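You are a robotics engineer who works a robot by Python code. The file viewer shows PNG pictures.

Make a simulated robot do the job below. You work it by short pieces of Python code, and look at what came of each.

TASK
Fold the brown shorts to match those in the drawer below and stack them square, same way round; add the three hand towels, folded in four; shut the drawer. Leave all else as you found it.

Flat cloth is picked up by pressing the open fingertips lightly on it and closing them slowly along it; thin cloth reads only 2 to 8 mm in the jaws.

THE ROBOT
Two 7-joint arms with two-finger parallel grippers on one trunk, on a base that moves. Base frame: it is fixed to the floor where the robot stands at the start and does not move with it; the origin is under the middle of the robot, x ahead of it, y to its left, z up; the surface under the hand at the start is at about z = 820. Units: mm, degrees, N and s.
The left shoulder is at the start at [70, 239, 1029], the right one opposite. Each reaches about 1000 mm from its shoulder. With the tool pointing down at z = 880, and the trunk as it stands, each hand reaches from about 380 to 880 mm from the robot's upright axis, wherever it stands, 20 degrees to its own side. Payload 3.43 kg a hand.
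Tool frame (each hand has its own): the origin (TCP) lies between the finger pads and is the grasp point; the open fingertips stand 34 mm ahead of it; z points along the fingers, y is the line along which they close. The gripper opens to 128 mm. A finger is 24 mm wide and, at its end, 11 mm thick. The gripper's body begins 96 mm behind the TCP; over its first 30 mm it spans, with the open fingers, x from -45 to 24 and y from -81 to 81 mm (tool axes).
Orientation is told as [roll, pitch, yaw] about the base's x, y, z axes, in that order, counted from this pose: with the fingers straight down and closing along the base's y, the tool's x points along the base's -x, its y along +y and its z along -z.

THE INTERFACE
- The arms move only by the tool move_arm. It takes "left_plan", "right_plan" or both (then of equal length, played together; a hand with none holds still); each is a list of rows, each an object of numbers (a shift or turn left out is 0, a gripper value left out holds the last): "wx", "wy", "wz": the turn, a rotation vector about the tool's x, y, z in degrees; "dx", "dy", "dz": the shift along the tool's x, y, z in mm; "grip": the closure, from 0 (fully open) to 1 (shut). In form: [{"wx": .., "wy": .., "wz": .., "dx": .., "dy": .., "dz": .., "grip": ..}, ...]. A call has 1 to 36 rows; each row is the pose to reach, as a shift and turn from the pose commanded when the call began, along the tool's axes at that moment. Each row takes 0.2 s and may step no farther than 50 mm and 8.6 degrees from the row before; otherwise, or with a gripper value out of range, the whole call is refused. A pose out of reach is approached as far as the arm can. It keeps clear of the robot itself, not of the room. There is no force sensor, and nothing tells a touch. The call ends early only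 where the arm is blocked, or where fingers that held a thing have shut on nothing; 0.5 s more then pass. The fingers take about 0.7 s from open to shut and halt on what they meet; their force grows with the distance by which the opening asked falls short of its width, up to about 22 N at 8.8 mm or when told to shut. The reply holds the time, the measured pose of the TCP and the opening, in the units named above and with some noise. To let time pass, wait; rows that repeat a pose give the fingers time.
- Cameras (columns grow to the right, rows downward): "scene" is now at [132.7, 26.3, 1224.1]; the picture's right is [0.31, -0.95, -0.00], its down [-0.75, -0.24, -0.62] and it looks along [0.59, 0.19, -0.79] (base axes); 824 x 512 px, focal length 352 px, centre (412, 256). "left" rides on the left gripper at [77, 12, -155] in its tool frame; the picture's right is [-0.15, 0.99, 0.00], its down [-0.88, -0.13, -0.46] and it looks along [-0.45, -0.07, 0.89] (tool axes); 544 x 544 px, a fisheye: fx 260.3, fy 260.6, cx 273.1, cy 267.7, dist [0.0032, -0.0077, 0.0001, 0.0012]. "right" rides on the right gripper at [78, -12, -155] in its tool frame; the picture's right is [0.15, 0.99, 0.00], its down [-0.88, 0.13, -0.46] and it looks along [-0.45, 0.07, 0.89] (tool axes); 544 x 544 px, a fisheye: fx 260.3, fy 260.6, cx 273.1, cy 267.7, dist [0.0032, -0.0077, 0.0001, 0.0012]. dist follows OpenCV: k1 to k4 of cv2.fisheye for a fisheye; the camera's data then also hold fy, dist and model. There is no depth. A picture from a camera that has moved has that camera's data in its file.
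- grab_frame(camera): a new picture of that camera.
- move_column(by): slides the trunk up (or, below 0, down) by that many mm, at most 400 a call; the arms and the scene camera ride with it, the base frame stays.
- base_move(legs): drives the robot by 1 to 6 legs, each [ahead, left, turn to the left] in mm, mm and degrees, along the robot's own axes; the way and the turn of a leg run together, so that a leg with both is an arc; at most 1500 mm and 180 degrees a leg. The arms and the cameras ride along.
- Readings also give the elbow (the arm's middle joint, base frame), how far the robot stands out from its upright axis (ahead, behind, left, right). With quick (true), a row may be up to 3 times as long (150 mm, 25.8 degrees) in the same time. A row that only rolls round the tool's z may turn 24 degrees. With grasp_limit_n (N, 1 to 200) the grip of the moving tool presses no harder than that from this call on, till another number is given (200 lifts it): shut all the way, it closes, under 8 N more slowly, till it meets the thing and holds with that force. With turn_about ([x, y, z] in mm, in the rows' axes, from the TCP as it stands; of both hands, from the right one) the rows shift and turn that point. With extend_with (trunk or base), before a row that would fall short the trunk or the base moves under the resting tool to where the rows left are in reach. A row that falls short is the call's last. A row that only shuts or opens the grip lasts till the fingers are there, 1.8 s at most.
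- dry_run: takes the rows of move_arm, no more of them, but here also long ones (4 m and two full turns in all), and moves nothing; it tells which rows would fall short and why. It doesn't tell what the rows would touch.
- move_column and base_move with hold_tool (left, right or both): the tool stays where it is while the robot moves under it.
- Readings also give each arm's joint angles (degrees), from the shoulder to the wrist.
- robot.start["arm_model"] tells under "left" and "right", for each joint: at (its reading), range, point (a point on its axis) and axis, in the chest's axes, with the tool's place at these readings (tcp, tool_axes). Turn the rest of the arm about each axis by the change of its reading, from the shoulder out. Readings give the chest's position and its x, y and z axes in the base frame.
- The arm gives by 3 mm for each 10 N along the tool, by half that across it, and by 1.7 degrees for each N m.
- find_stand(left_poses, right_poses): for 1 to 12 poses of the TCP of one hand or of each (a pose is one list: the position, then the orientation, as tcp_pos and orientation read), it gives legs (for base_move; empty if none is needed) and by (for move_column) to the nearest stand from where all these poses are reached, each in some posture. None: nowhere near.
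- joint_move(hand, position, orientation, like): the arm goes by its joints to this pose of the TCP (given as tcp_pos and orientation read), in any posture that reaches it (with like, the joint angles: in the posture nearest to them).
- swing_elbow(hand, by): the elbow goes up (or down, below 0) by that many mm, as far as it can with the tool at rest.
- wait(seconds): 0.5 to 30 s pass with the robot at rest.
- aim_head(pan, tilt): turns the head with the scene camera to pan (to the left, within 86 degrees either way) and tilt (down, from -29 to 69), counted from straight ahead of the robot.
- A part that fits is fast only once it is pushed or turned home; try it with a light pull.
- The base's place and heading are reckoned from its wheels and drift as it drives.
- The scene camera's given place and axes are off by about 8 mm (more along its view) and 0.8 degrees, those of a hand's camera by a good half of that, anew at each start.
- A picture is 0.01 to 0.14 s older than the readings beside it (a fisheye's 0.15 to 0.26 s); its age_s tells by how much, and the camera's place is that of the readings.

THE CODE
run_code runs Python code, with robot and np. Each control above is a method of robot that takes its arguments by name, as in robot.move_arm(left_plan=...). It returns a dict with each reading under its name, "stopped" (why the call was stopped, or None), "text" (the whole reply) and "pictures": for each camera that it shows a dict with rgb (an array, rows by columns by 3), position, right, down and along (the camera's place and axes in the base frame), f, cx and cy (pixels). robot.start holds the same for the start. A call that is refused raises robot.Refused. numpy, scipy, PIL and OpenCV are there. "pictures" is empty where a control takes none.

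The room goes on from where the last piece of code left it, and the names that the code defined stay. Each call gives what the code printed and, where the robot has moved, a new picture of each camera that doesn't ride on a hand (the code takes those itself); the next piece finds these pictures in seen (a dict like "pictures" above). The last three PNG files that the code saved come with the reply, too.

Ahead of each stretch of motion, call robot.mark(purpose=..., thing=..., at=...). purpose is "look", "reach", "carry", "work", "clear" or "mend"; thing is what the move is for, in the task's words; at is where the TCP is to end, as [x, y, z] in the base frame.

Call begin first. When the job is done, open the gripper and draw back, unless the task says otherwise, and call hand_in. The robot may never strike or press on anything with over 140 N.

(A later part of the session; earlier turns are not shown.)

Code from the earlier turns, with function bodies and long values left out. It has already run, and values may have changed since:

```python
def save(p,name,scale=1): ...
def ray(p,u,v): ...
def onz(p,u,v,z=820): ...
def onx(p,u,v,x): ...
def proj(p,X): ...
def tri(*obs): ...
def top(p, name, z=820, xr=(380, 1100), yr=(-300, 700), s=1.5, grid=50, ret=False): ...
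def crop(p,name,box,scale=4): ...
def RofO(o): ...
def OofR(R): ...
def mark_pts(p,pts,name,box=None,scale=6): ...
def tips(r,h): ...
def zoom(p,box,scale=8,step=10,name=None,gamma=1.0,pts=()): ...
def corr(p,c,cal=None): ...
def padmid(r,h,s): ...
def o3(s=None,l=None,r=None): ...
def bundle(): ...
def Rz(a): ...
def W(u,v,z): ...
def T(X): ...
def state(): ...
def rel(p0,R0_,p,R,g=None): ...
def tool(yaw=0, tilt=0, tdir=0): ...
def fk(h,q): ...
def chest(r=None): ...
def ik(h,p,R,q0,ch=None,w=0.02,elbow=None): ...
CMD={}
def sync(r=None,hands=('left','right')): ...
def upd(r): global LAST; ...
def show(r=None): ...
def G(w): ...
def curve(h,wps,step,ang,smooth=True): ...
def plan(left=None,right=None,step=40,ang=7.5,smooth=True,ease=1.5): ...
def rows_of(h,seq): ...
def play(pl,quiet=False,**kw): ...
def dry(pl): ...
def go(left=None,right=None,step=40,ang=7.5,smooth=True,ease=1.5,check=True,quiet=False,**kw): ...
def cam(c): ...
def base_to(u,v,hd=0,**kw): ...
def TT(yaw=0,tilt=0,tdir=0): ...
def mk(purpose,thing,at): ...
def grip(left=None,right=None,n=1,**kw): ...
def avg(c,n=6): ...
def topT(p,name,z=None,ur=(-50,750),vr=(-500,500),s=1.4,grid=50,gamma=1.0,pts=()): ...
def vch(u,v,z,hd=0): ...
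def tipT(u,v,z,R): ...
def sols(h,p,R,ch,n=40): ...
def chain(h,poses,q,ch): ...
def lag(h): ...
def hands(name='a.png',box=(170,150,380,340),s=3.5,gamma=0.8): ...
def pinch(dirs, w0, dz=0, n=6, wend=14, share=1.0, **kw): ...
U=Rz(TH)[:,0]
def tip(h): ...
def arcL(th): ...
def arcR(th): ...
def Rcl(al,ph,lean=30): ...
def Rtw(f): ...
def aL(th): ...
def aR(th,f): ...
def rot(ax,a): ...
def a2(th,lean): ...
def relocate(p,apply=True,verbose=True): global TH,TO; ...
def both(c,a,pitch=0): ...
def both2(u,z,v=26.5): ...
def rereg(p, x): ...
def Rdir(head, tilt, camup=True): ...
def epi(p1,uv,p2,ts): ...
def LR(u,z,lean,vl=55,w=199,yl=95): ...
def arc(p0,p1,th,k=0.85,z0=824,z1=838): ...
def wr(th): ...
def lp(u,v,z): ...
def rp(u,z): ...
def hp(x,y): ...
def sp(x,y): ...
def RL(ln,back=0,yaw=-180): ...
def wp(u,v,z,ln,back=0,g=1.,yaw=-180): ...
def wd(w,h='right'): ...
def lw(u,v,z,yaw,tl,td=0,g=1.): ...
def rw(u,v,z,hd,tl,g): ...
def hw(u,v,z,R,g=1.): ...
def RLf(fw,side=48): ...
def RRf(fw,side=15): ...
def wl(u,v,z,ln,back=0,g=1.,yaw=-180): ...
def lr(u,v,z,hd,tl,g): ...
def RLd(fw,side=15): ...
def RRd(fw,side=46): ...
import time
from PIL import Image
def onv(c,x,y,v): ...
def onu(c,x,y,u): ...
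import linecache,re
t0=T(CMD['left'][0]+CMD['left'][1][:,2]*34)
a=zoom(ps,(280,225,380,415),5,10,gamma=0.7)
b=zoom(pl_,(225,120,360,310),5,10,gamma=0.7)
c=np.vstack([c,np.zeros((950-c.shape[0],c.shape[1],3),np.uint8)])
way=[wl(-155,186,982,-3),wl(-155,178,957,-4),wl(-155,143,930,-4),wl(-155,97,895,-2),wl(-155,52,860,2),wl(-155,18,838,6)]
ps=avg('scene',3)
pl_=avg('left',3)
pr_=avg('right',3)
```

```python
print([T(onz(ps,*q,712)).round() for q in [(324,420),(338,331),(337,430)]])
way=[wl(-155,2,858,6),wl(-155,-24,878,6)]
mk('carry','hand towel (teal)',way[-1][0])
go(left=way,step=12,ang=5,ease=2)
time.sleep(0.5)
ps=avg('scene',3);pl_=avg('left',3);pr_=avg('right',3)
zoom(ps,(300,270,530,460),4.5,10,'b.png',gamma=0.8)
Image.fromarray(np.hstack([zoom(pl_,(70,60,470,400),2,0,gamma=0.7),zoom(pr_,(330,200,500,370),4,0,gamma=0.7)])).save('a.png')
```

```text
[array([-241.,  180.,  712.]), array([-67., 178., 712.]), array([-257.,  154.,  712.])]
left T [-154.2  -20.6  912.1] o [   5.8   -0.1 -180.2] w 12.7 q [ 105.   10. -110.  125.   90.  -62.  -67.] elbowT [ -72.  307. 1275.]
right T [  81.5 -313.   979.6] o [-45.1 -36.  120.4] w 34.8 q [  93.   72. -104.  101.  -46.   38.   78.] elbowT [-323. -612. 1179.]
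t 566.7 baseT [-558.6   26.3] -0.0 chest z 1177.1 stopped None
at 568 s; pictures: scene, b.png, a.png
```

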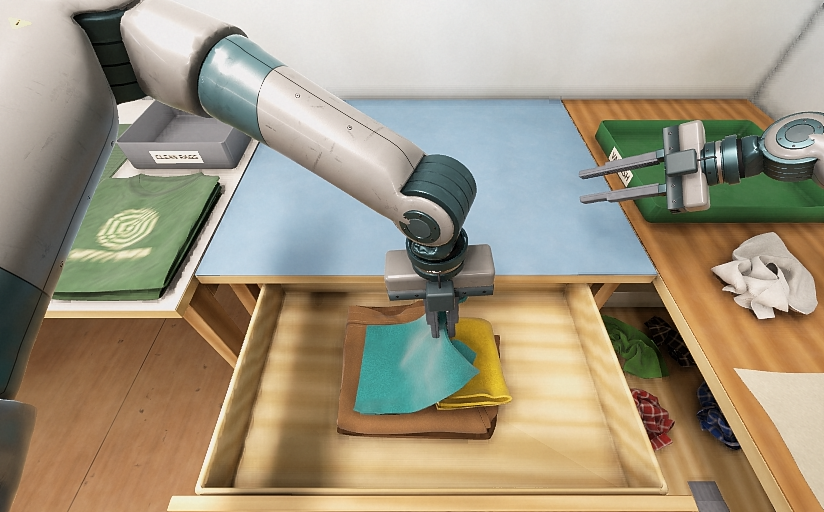

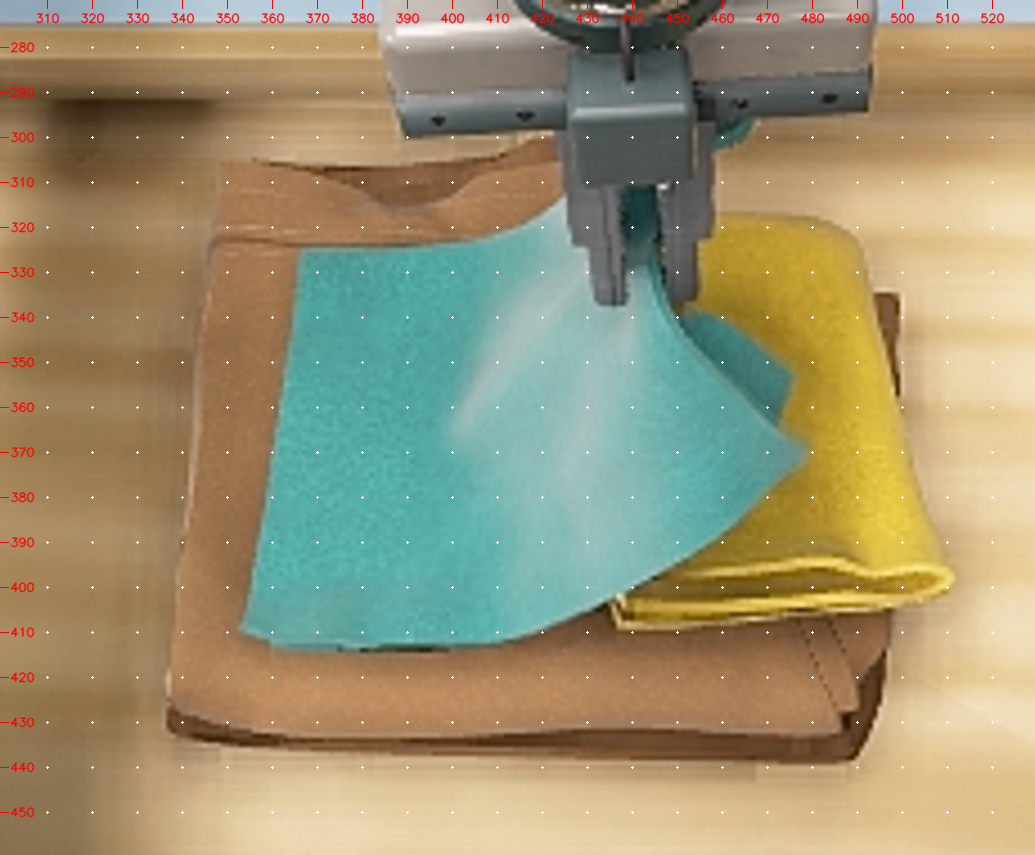

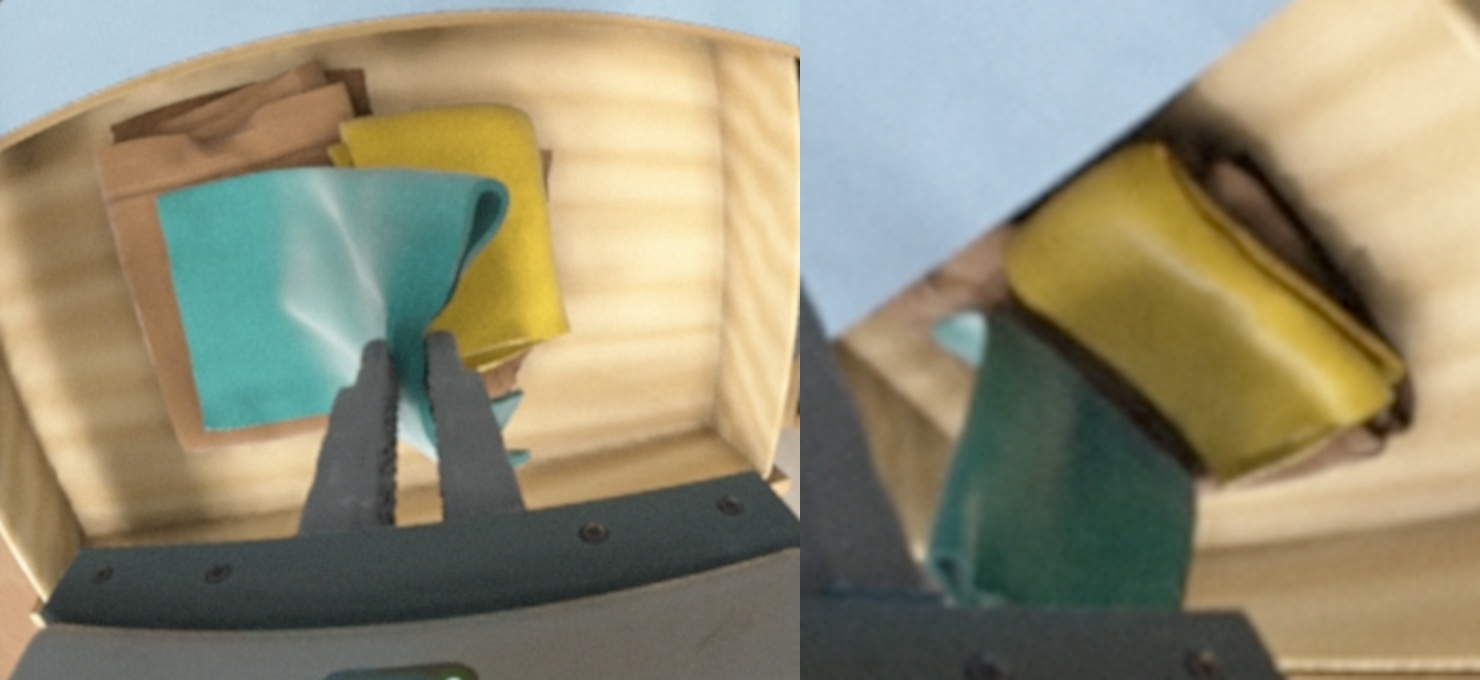

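```python
tl=[T(onz(ps,*q,719)).round() for q in [(353,410),(360,365),(366,325)]];print(tl,[T(onz(pl_,70+x/2,60+y/2,719)).round() for x,y in[(204,430),(158,195)]])
vt=np.mean([t[1] for t in tl]);va=vt-131;print(vt,va)
way=[wl(-153,va-8,842,9),wl(-152,va+14,817,15),wl(-151,va+45,804,23),wl(-150,va+74,784,31),wl(-149,va+92,761,38),wl(-149,va+99,744,43)]
print([wd(w,'left') for w in way])
mk('work','hand towel (teal): second fold',way[-1][0])
go(left=way,step=14,ang=5,ease=2)
time.sleep(0.5)
ps=avg('scene',3);pl_=avg('left',3);pr_=avg('right',3)
zoom(ps,(300,270,530,460),4.5,10,'b.png',gamma=0.8)
Image.fromarray(np.hstack([zoom(pl_,(70,60,470,400),2,0,gamma=0.7),zoom(pr_,(330,200,500,370),4,0,gamma=0.7)])).save('a.png')
```

```text
[array([-226.,  129.,  719.]), array([-143.,  124.,  719.]), array([-57., 120., 719.])] [array([-239.,  134.,  719.]), array([-62., 118., 719.])]
124.33333333333333 -6.666666666666671
[421, 404, 387, 389, 407, 426]
left T [-148.6  116.   768.9] o [  43.     0.1 -180. ] w 7.8 q [  83.   48. -126.  127.   60.  -18.  -93.] elbowT [-185.  565. 1119.]
right T [  81.5 -312.5  979.8] o [-45.1 -36.  120.4] w 34.8 q [  93.   72. -104.  101.  -46.   38.   78.] elbowT [-323. -612. 1179.]
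t 572.1 baseT [-558.6   26.3] -0.0 chest z 1177.0 stopped None
at 572 s; pictures: scene, b.png, a.png
```

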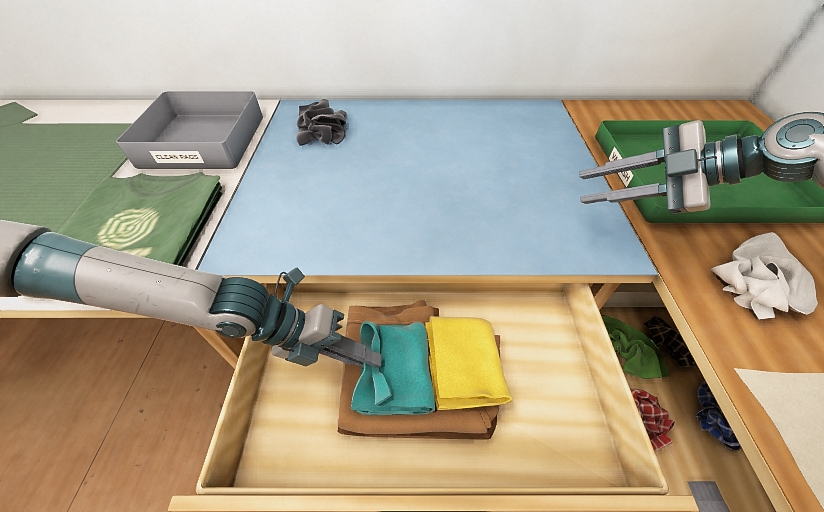

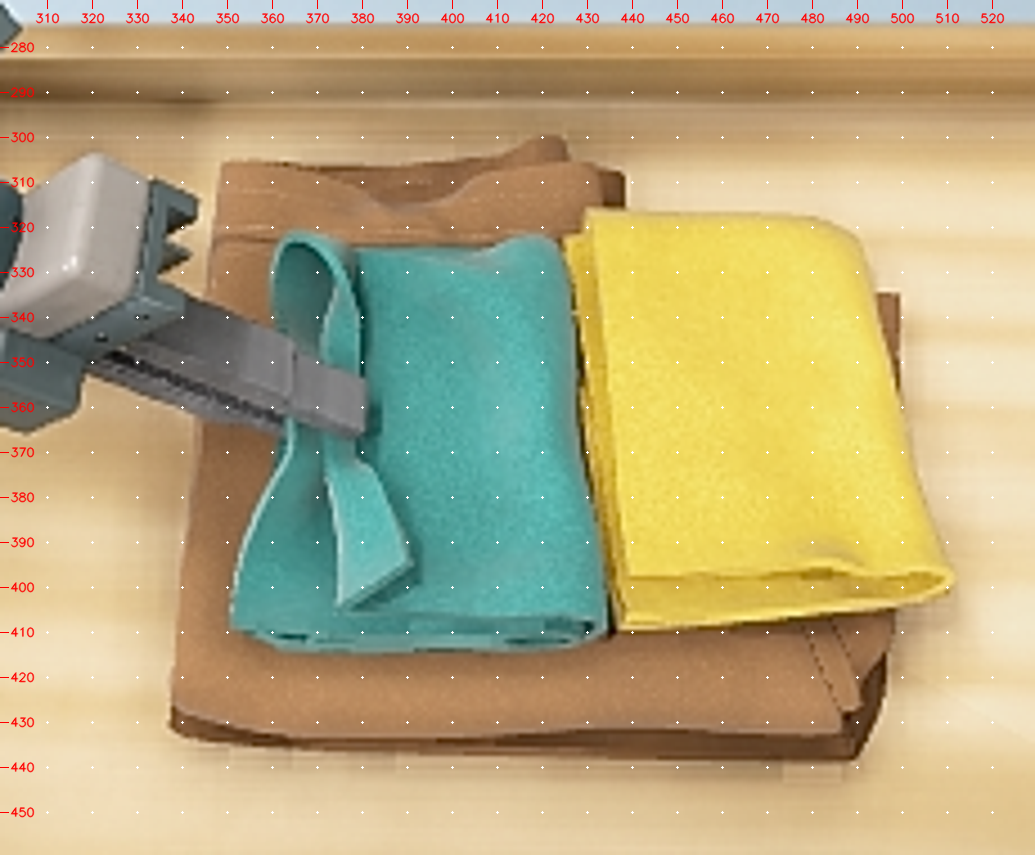

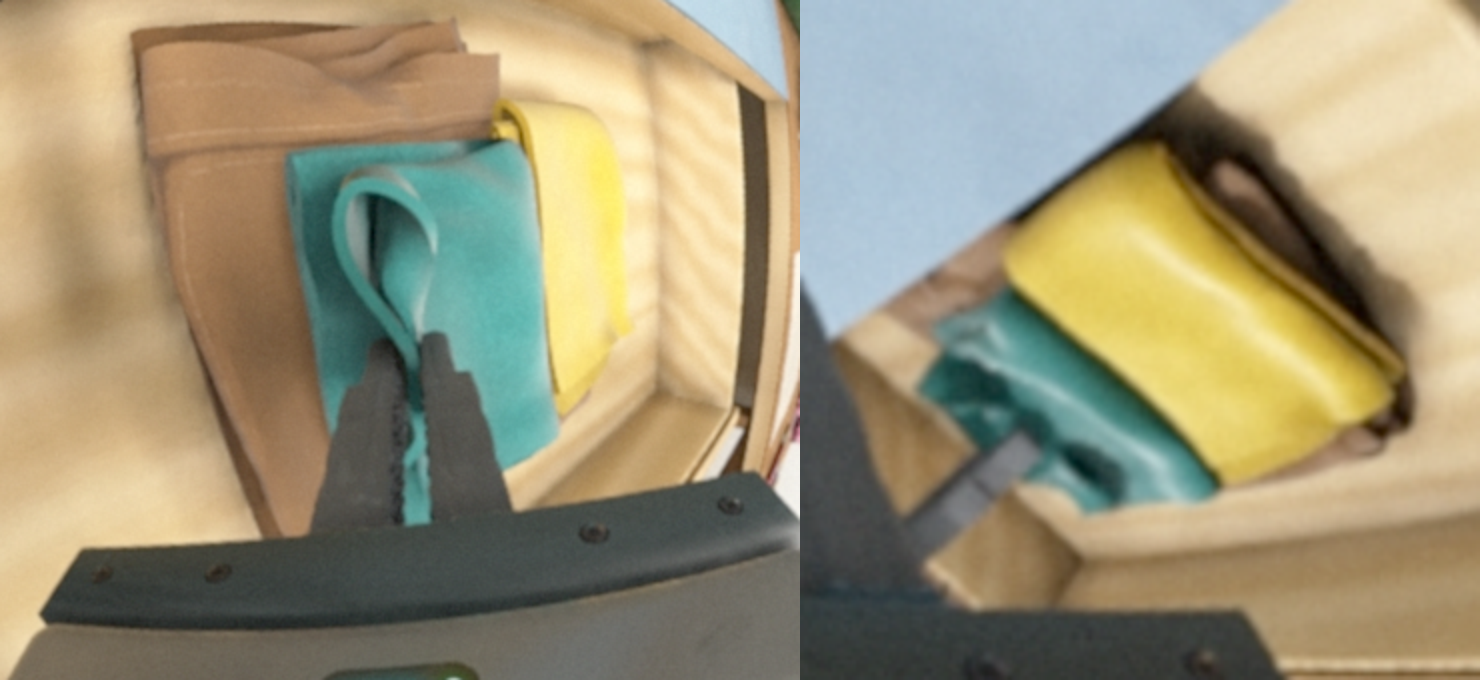

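```python
t0=T(CMD['left'][0]+CMD['left'][1][:,2]*34);u0,v0,z0=t0
way=[wl(u0,v0+1,z0+3,43,g=G(20)),wl(u0,v0+8,z0+9,43,g=G(36)),wl(u0,v0+34,z0+24,43,g=G(42)),wl(u0,v0+70,z0+62,40,g=G(42))]
mk('clear','hand towel (teal)',way[-1][0])
pl=plan(left=way,step=12,ang=5,ease=2)
pl['left']=[(CMD['left'][0],CMD['left'][1],G(15))]+pl['left']
play(pl)
time.sleep(0.5)
ps=avg('scene',3);pl_=avg('left',3);pr_=avg('right',3)
zoom(ps,(300,270,530,460),4.5,10,'b.png',gamma=0.8)
Image.fromarray(np.hstack([zoom(pl_,(150,80,450,335),8/3,0,gamma=0.7),zoom(pr_,(330,200,500,370),4,0,gamma=0.7)])).save('a.png')
```

```text
left T [-149.   184.3  832. ] o [  40.1   -0.1 -179.8] w 41.6 q [  91.   60. -124.  132.   86.  -28. -117.] elbowT [-252.  623. 1164.]
right T [  81.5 -312.3  979.8] o [-45.1 -36.  120.3] w 34.8 q [  93.   72. -104.  101.  -46.   38.   78.] elbowT [-323. -612. 1179.]
t 575.2 baseT [-558.6   26.3] -0.0 chest z 1176.8 stopped None
at 575 s; pictures: scene, b.png, a.png
```

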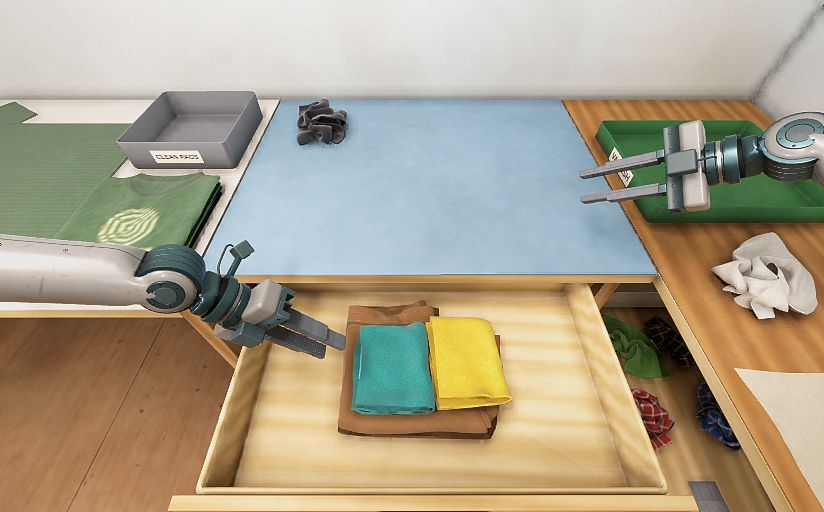

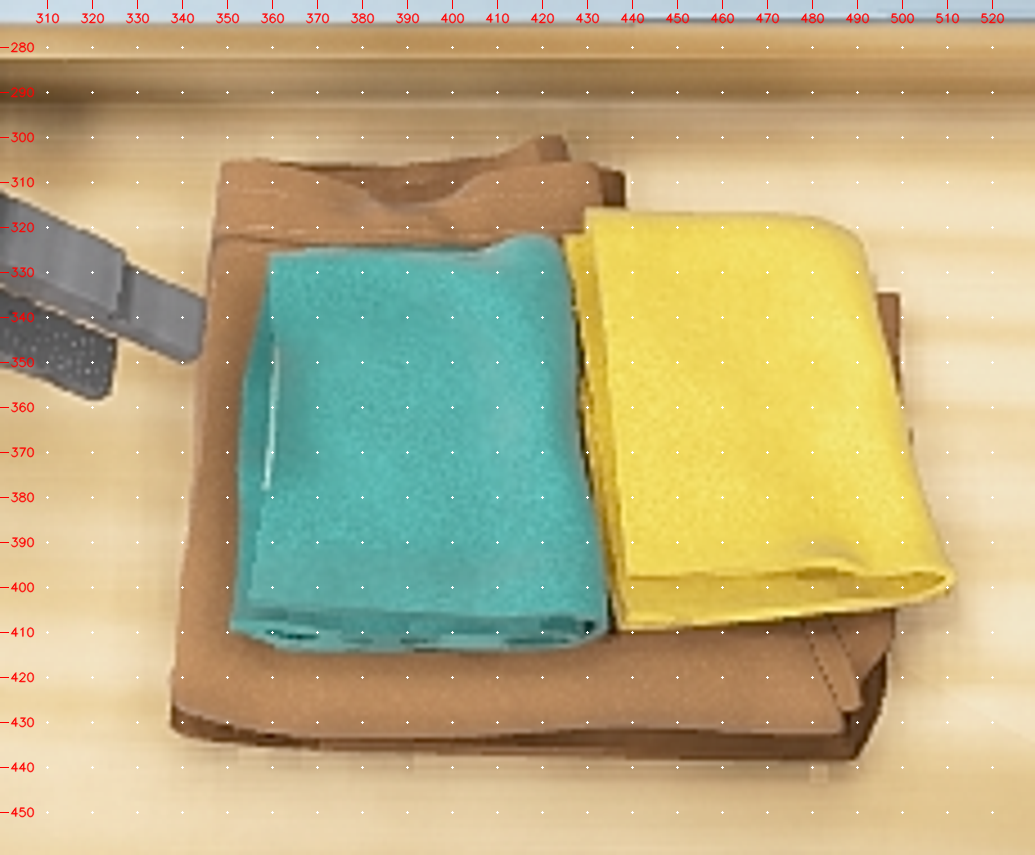

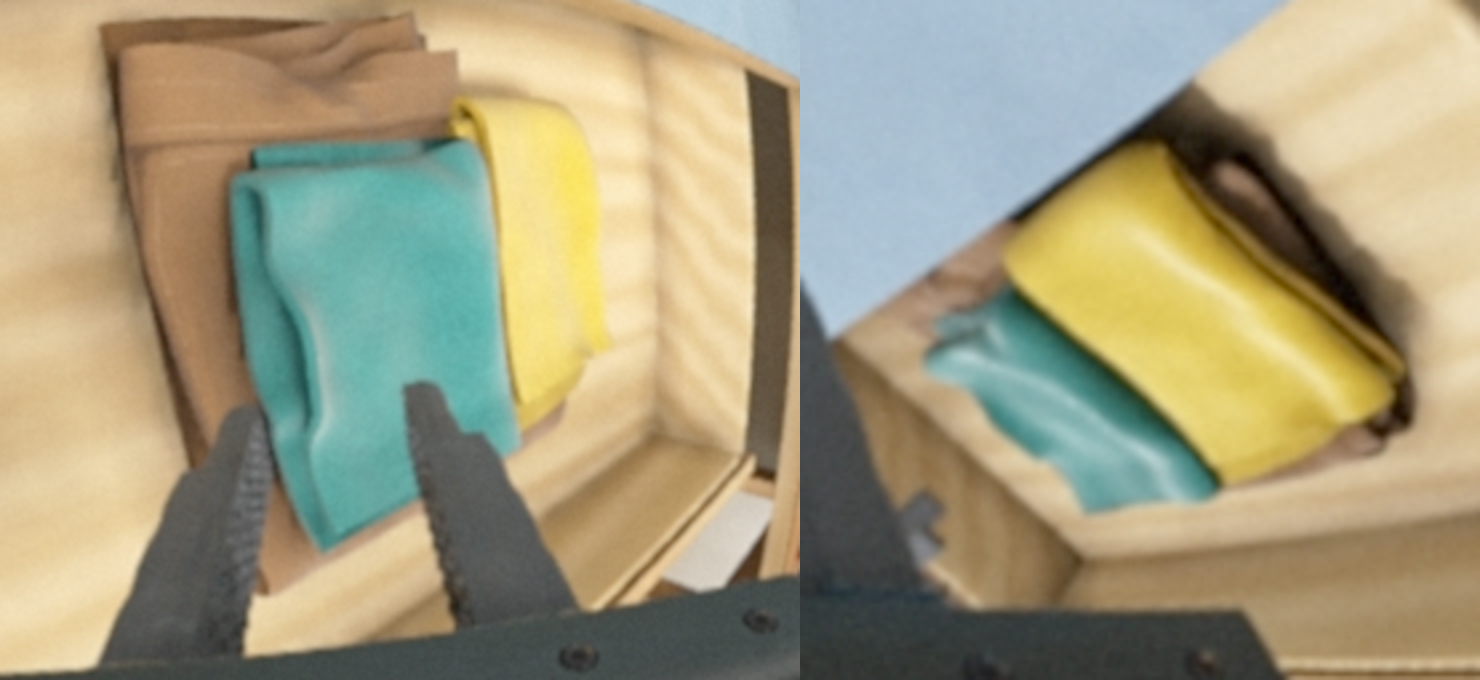

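```python
ps=avg('scene',8)
zoom(ps,(285,88,360,155),14,10,'a.png',gamma=0.55)
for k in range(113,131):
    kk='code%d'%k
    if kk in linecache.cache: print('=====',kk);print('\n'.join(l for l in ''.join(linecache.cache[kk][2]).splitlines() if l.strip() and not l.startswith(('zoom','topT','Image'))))
```

```text
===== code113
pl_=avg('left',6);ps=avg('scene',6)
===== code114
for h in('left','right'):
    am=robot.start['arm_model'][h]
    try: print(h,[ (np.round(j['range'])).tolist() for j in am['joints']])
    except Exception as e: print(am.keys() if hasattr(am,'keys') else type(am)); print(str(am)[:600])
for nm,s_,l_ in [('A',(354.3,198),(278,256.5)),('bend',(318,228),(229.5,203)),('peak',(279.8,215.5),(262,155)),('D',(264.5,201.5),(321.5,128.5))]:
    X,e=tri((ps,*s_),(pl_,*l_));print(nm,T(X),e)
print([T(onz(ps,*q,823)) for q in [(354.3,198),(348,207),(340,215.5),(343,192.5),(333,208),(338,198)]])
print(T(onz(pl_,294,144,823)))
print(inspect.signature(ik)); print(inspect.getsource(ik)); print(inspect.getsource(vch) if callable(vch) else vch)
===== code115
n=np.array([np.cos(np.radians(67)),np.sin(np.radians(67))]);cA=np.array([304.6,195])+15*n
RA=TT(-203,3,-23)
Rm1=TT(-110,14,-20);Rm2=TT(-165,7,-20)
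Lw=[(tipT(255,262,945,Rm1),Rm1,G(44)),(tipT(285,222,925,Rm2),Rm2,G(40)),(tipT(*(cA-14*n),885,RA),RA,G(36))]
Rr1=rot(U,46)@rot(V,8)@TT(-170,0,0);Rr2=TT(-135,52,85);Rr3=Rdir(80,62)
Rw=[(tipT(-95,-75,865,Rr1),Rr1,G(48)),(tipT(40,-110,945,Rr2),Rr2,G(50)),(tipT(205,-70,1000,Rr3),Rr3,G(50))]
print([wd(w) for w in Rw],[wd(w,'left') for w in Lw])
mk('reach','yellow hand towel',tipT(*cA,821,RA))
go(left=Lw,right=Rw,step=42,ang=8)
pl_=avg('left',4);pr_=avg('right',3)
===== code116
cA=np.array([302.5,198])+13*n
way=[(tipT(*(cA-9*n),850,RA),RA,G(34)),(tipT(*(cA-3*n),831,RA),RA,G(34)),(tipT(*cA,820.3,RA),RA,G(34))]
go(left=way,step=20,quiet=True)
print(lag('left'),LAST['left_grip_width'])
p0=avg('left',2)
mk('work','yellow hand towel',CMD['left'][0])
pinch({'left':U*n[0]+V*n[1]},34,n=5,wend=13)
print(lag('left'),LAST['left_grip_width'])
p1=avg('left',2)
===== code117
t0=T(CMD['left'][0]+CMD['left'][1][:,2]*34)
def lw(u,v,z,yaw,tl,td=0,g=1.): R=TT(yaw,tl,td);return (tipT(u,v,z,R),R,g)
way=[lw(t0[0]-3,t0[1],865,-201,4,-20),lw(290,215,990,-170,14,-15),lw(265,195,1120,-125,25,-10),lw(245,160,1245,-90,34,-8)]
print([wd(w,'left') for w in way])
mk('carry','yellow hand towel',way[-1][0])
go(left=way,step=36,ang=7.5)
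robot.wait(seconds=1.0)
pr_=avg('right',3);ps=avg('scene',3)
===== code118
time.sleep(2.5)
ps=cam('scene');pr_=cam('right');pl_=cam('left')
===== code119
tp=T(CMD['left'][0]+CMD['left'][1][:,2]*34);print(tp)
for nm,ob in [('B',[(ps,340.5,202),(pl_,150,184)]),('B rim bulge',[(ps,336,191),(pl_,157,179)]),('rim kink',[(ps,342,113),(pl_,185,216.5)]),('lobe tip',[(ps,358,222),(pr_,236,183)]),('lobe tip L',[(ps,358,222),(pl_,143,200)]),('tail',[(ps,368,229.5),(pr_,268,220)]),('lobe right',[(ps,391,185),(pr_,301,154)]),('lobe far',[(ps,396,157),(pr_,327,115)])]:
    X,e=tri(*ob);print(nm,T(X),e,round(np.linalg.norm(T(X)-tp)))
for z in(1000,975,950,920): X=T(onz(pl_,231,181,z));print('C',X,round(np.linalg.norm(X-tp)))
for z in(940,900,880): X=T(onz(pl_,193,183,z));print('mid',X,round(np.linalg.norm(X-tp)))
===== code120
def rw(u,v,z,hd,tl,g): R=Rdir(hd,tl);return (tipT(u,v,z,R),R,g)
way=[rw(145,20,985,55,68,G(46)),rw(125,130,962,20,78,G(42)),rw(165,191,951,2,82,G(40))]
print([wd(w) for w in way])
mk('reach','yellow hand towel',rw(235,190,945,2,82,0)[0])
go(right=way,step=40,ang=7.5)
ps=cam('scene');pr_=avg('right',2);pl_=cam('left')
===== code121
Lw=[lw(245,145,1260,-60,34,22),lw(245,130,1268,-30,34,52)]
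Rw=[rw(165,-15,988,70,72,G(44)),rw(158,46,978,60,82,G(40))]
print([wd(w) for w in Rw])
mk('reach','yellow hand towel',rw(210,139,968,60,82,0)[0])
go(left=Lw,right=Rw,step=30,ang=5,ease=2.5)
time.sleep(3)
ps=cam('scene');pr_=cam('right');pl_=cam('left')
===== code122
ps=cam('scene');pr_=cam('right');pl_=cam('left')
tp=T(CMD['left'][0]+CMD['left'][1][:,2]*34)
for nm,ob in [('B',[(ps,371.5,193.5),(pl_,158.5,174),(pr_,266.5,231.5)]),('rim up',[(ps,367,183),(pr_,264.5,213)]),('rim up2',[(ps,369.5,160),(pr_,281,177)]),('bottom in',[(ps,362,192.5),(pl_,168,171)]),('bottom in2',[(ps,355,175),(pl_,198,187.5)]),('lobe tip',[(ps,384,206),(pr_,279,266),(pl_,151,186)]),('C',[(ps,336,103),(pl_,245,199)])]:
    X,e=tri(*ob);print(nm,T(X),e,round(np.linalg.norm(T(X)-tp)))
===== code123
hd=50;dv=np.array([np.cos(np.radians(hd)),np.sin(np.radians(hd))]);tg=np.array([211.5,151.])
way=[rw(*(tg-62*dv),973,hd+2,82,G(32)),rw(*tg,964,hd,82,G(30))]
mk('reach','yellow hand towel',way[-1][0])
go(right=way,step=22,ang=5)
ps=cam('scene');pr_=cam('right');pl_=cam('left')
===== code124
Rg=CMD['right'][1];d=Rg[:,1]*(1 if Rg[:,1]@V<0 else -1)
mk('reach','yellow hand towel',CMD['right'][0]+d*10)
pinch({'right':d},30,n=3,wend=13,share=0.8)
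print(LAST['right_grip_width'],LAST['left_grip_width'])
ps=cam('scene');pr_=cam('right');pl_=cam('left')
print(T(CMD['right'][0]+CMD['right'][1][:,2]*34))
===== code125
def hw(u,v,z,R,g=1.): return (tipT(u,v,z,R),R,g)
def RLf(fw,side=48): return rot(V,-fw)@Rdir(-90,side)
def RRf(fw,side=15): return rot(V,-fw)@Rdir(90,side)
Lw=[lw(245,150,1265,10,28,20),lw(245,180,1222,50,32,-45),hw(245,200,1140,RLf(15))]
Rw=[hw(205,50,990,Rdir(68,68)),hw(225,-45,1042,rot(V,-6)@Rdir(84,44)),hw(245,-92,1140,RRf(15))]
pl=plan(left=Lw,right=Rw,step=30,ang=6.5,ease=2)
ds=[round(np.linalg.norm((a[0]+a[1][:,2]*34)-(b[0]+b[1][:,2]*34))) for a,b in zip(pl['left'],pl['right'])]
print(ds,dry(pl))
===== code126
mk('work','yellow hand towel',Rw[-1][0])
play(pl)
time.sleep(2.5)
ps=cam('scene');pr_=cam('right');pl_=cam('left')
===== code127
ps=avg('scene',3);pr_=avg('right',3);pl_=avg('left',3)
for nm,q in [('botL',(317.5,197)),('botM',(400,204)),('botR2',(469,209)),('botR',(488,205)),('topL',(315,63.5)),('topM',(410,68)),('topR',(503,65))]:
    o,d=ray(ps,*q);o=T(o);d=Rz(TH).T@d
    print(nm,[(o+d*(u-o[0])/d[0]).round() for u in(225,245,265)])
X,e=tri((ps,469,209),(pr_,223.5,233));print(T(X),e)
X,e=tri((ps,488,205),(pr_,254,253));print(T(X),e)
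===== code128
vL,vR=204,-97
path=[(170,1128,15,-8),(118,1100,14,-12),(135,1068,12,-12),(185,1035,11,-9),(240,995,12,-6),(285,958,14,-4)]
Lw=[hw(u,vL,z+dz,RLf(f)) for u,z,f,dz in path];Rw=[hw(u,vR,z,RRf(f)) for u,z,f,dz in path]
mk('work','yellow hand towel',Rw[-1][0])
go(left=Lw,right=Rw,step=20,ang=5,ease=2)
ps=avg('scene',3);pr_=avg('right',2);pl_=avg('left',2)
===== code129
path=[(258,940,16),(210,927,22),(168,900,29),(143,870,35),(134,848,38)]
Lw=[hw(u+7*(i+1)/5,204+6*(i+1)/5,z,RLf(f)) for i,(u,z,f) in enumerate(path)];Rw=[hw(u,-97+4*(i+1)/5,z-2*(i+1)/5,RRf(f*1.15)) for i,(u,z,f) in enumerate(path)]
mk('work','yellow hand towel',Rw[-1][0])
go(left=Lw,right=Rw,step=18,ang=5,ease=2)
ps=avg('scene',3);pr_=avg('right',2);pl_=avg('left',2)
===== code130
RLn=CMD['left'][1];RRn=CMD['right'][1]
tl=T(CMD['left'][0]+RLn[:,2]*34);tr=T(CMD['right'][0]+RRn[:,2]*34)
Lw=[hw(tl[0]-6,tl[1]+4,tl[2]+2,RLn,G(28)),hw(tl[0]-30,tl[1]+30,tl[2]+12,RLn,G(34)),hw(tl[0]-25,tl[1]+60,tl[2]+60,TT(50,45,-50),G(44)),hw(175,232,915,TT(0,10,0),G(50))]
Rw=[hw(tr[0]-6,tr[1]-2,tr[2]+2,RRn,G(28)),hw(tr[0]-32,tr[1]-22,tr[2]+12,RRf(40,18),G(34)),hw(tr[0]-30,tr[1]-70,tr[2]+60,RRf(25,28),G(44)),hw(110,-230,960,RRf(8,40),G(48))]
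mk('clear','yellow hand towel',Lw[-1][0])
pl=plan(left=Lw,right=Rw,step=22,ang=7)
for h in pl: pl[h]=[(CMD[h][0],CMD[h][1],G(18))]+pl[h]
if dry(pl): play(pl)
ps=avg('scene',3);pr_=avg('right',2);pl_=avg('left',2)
at 575 s; pictures: a.png
```

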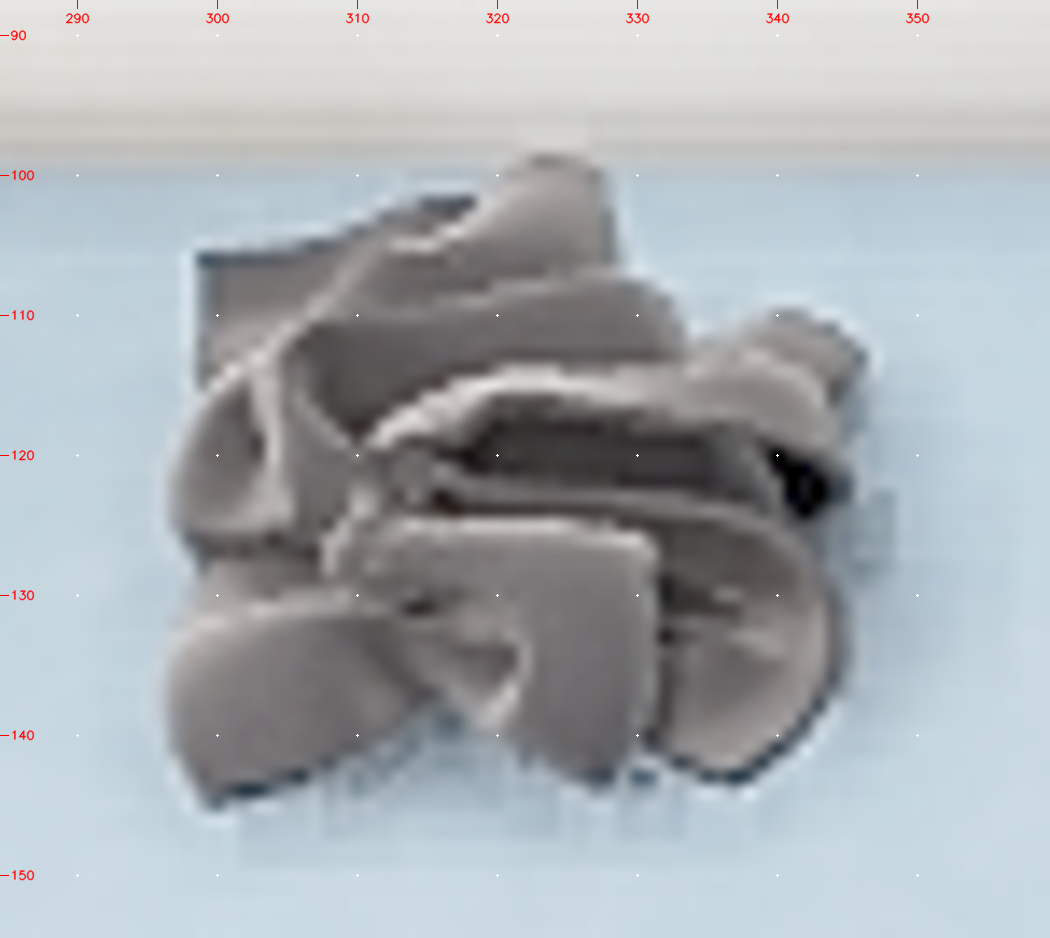

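```python
way=[hw(-120,200,900,rot(U,-28)@TT(-180,8,0),G(42)),hw(20,235,960,rot(U,-12)@TT(-180,18,0),G(42)),lw(215,262,965,-180,28,0,G(42))]
print([wd(w,'left') for w in way])
mk('reach','hand towel (grey)',W(450,300,860))
go(left=way,step=42,ang=7.5)
base_to(-430,60,0)
ps=avg('scene',6);relocate(ps);pl_=avg('left',6)
zoom(pl_,(140,60,400,270),5,10,'a.png',gamma=0.5)
```

```text
[342, 426, 577]
left T [198.7 262.1 995.6] o [   0.3   28.  -180. ] w 41.6 q [ 111.   37. -119.   94.   81.  -57. -118.] elbowT [-146.  497. 1293.]
right T [  81.3 -312.6  980. ] o [-45.1 -36.  120.4] w 34.8 q [  93.   72. -104.  101.  -46.   38.   78.] elbowT [-323. -612. 1179.]
t 578.4 baseT [-558.6   26.3] -0.0 chest z 1177.7 stopped None
left T [325.4 298.3 995.8] o [   0.2   28.2 -179.7] w 41.6 q [ 111.   37. -119.   95.   80.  -57. -118.] elbowT [ -20.  533. 1293.]
right T [ 210.6 -276.5  980.2] o [-45.2 -36.  120.6] w 34.8 q [  93.   72. -104.  101.  -46.   38.   78.] elbowT [-193. -577. 1179.]
t 580.6 baseT [-430.1   57.3] 0.5 chest z 1177.7 stopped None
table shift [-0.7 -1.9  0.1 -0.   0.1] {'f': 43, 'l': 28, 'r': 30, 'b': 39} med 0.36
at 581 s; pictures: scene, a.png
```

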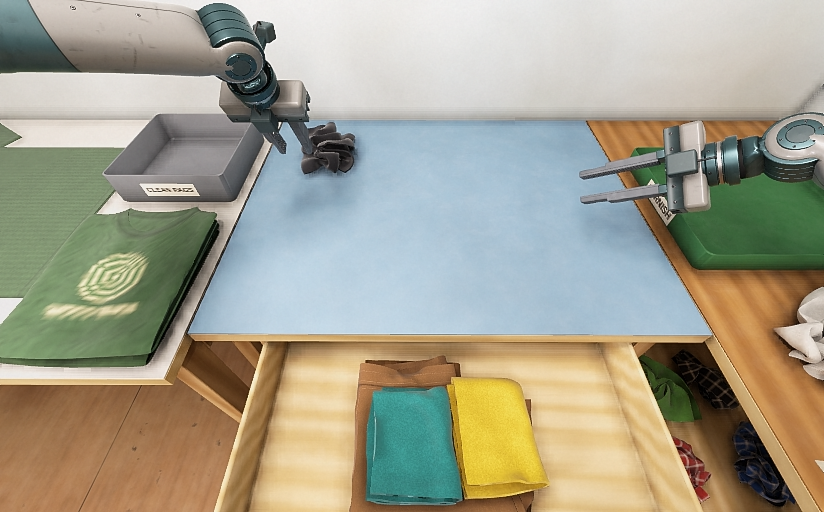

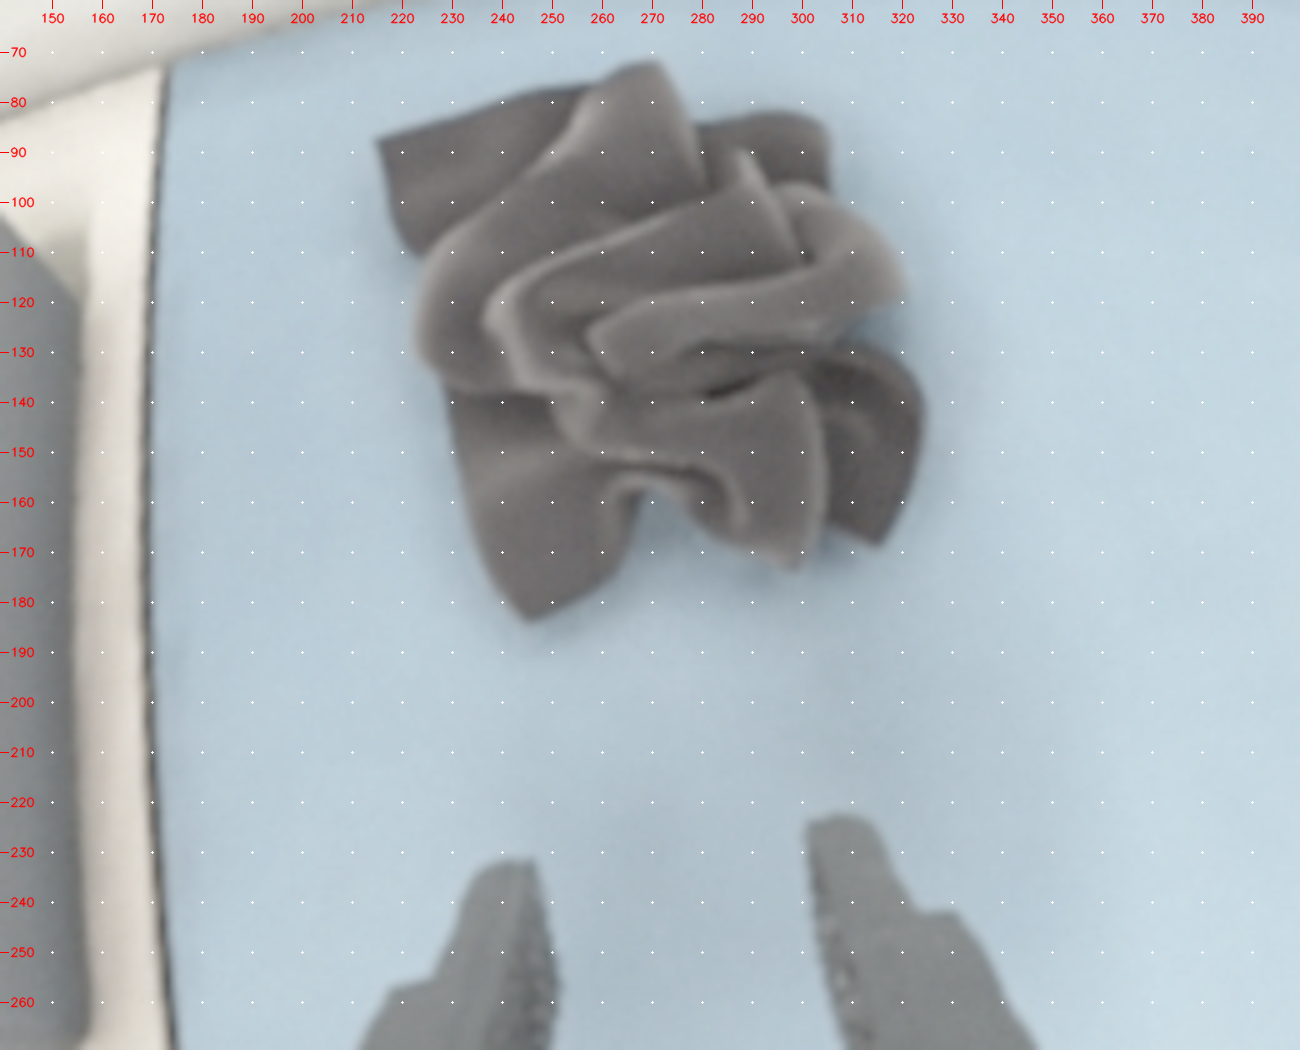

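```python
ps=avg('scene',10);pl_=avg('left',10);pr_=avg('right',6)
a=zoom(ps,(292,114,366,182),12,10,gamma=0.5);b=zoom(pl_,(205,65,335,195),816/130,10,gamma=0.5)
Image.fromarray(np.hstack([a[:815],b[:815]])).save('a.png')
print([proj(pr_,W(u,v,830)).round() for u,v in((447,338),(452,235),(660,392))])
zoom(pr_,(130,130,260,260),7,10,'b.png',gamma=0.5)
for nm,q in dict(A=(245.5,184),B=(316,169),D=(215,88),C=(304,83),A2=(262,174),A3=(236,171),B2=(305,164.5),B3=(323,150)).items(): print(nm,T(onz(pl_,*q,823)).round(),T(onz(pl_,*q,850)).round())
```

```text
[array([229., 242.]), array([226., 227.]), array([189., 211.])]
A [447. 338. 823.] [437. 334. 850.]
B [456. 237. 823.] [445. 241. 850.]
D [637. 374. 823.] [612. 368. 850.]
C [618. 227. 823.] [594. 232. 850.]
A2 [458. 313. 823.] [447. 312. 850.]
A3 [469. 350. 823.] [457. 345. 850.]
B2 [464. 251. 823.] [453. 254. 850.]
B3 [485. 222. 823.] [472. 227. 850.]
at 581 s; pictures: a.png, b.png
```

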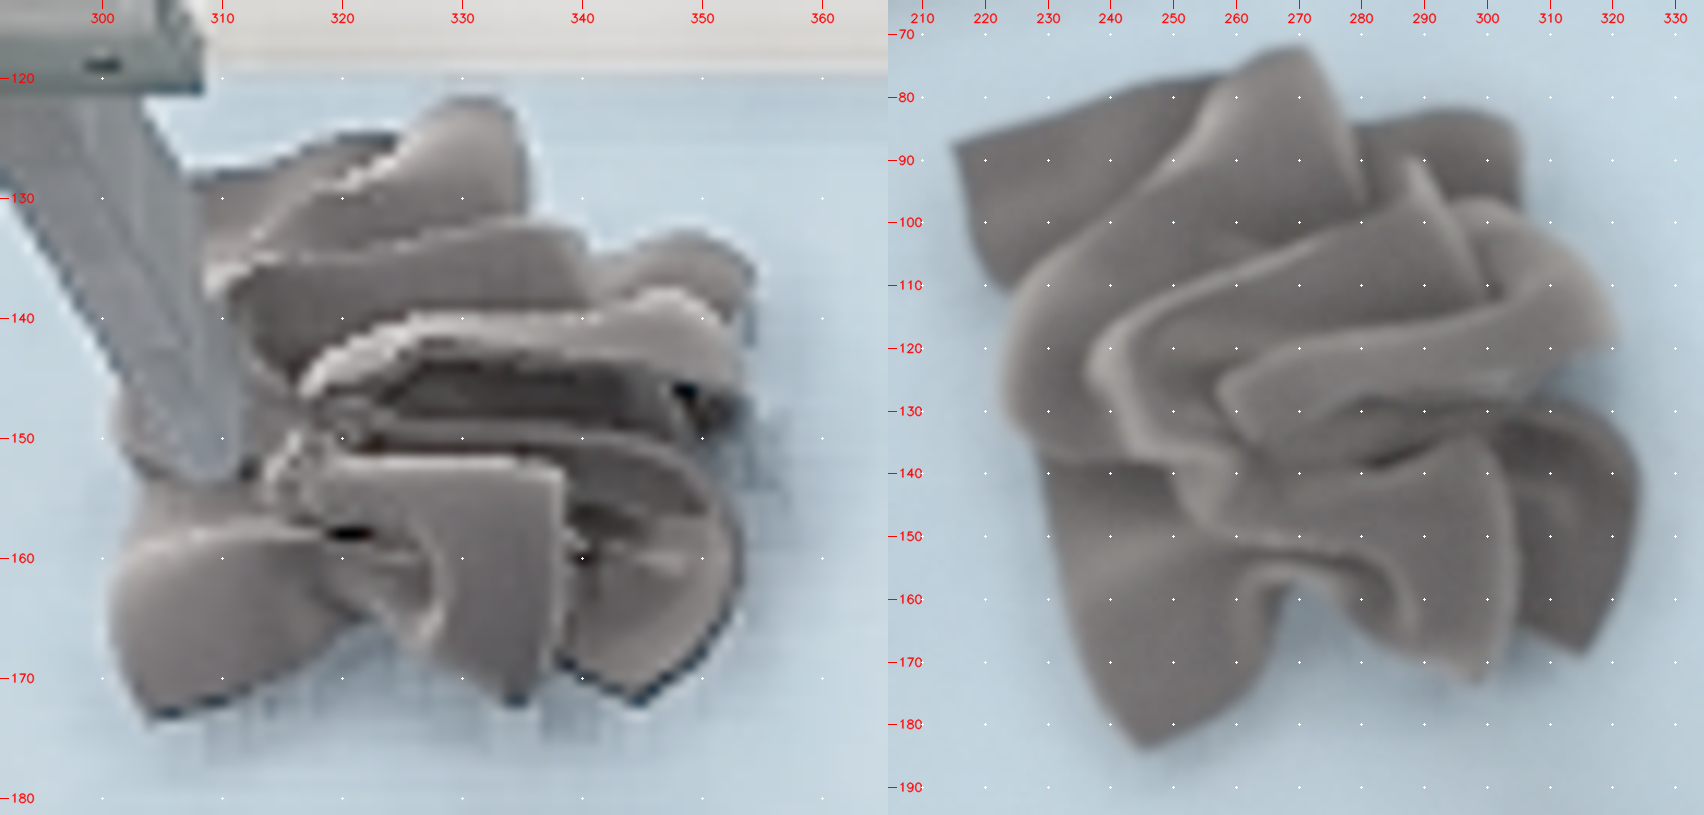

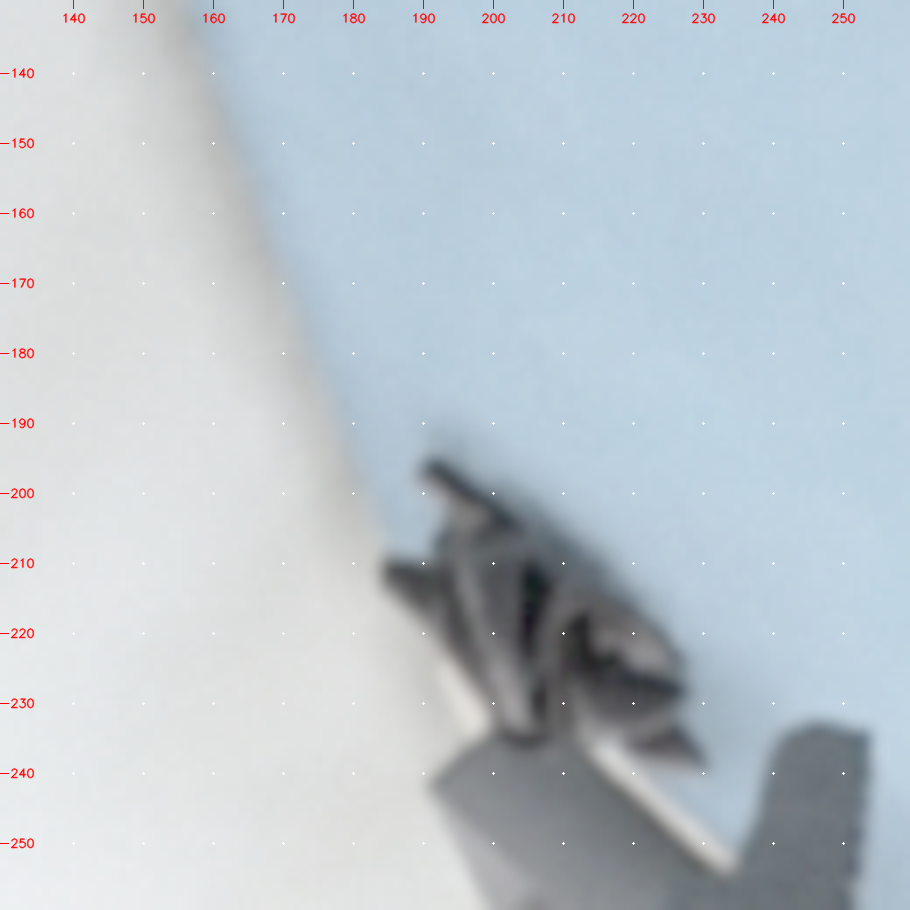

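```python
for nm,ob in [('A',[(ps,304,173.3),(pl_,245.5,184)]),('B',[(ps,344.5,172.3),(pl_,315.5,169)]),('mid lobe',[(ps,334.5,172.3),(pl_,298.5,173.5)]),('A ridge left',[(ps,301.5,160),(pl_,233.5,157)]),('A hem',[(ps,314,170.5),(pl_,261,176)]),('arch top',[(ps,321.5,165),(pl_,268,157)]),('lobe top',[(ps,338,152.5),(pl_,298,134)]),('B rim',[(ps,353,160),(pl_,324,146)])]:
    X,e=tri(*ob);print(nm,T(X).round(1),e)
topT(pl_,'t.png',z=826,ur=(410,560),vr=(200,400),s=5,grid=20,gamma=0.5);
```

```text
A [446.2 338.1 824.4] [0.2, 0.2]
B [457.1 237.2 819.3] [0.1, 0.1]
mid lobe [451.8 262.1 822.9] [0.4, 0.4]
A ridge left [485.5 349.4 836.8] [0.3, 0.3]
A hem [453.9 314.3 827. ] [0.6, 0.6]
arch top [484.3 301.3 821.8] [0.6, 0.6]
lobe top [501.8 255.9 847.9] [0.3, 0.3]
B rim [487.6 218.9 833.5] [2.4, 2.4]
at 581 s; pictures: t.png
```

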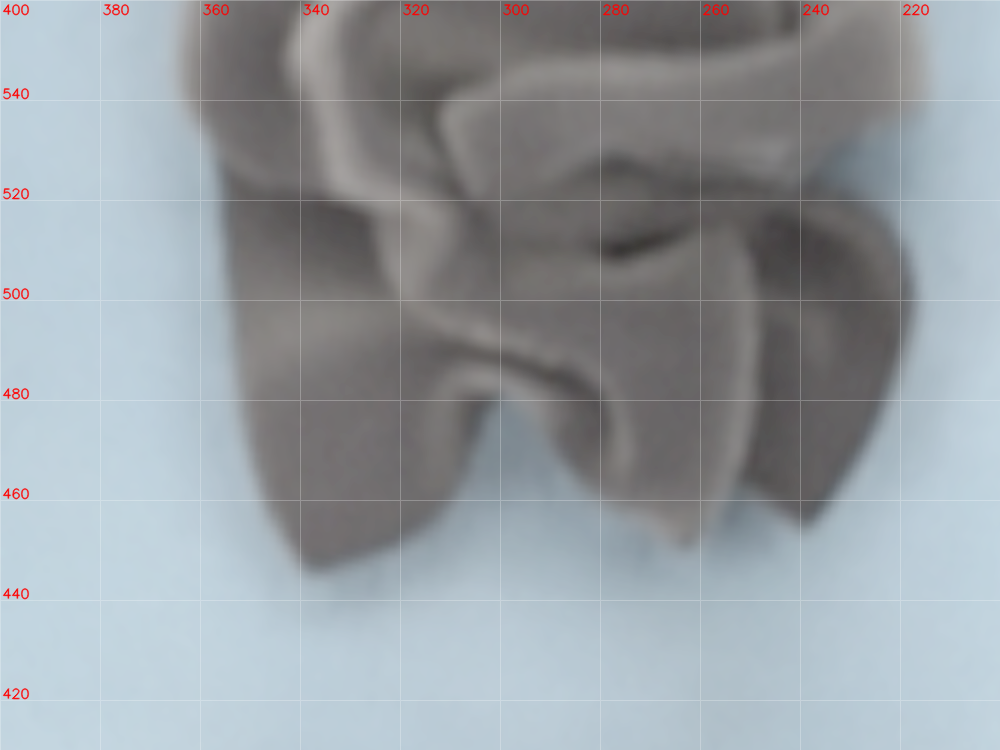

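```python
RA=TT(-178,28,2)
way=[lw(415,322,905,-179,28,1,G(38)),hw(452,333,853,RA,G(37))]
print([wd(w,'left') for w in way],wd(hw(466,334,826,RA),'left'))
mk('reach','hand towel (grey)',tipT(466,334,826,RA))
go(left=way,step=30,ang=6)
pl_=avg('left',5)
zoom(pl_,(190,130,370,290),6,10,'a.png',gamma=0.5)
topT(pl_,'t.png',z=826,ur=(410,540),vr=(260,400),s=6,grid=20,gamma=0.5);
```

```text
[650, 694] 712
left T [437.  332.8 882.9] o [   0.2   27.8 -177.9] w 38.5 q [  96.   27. -118.   63.   86.  -48. -136.] elbowT [  34.  472. 1201.]
right T [ 211.4 -274.7  979.7] o [-45.1 -36.  120.5] w 34.8 q [  93.   72. -104.  101.  -46.   38.   78.] elbowT [-193. -576. 1180.]
t 582.4 baseT [-429.3   59.7] 0.4 chest z 1177.6 stopped None
at 582 s; pictures: scene, a.png, t.png
```

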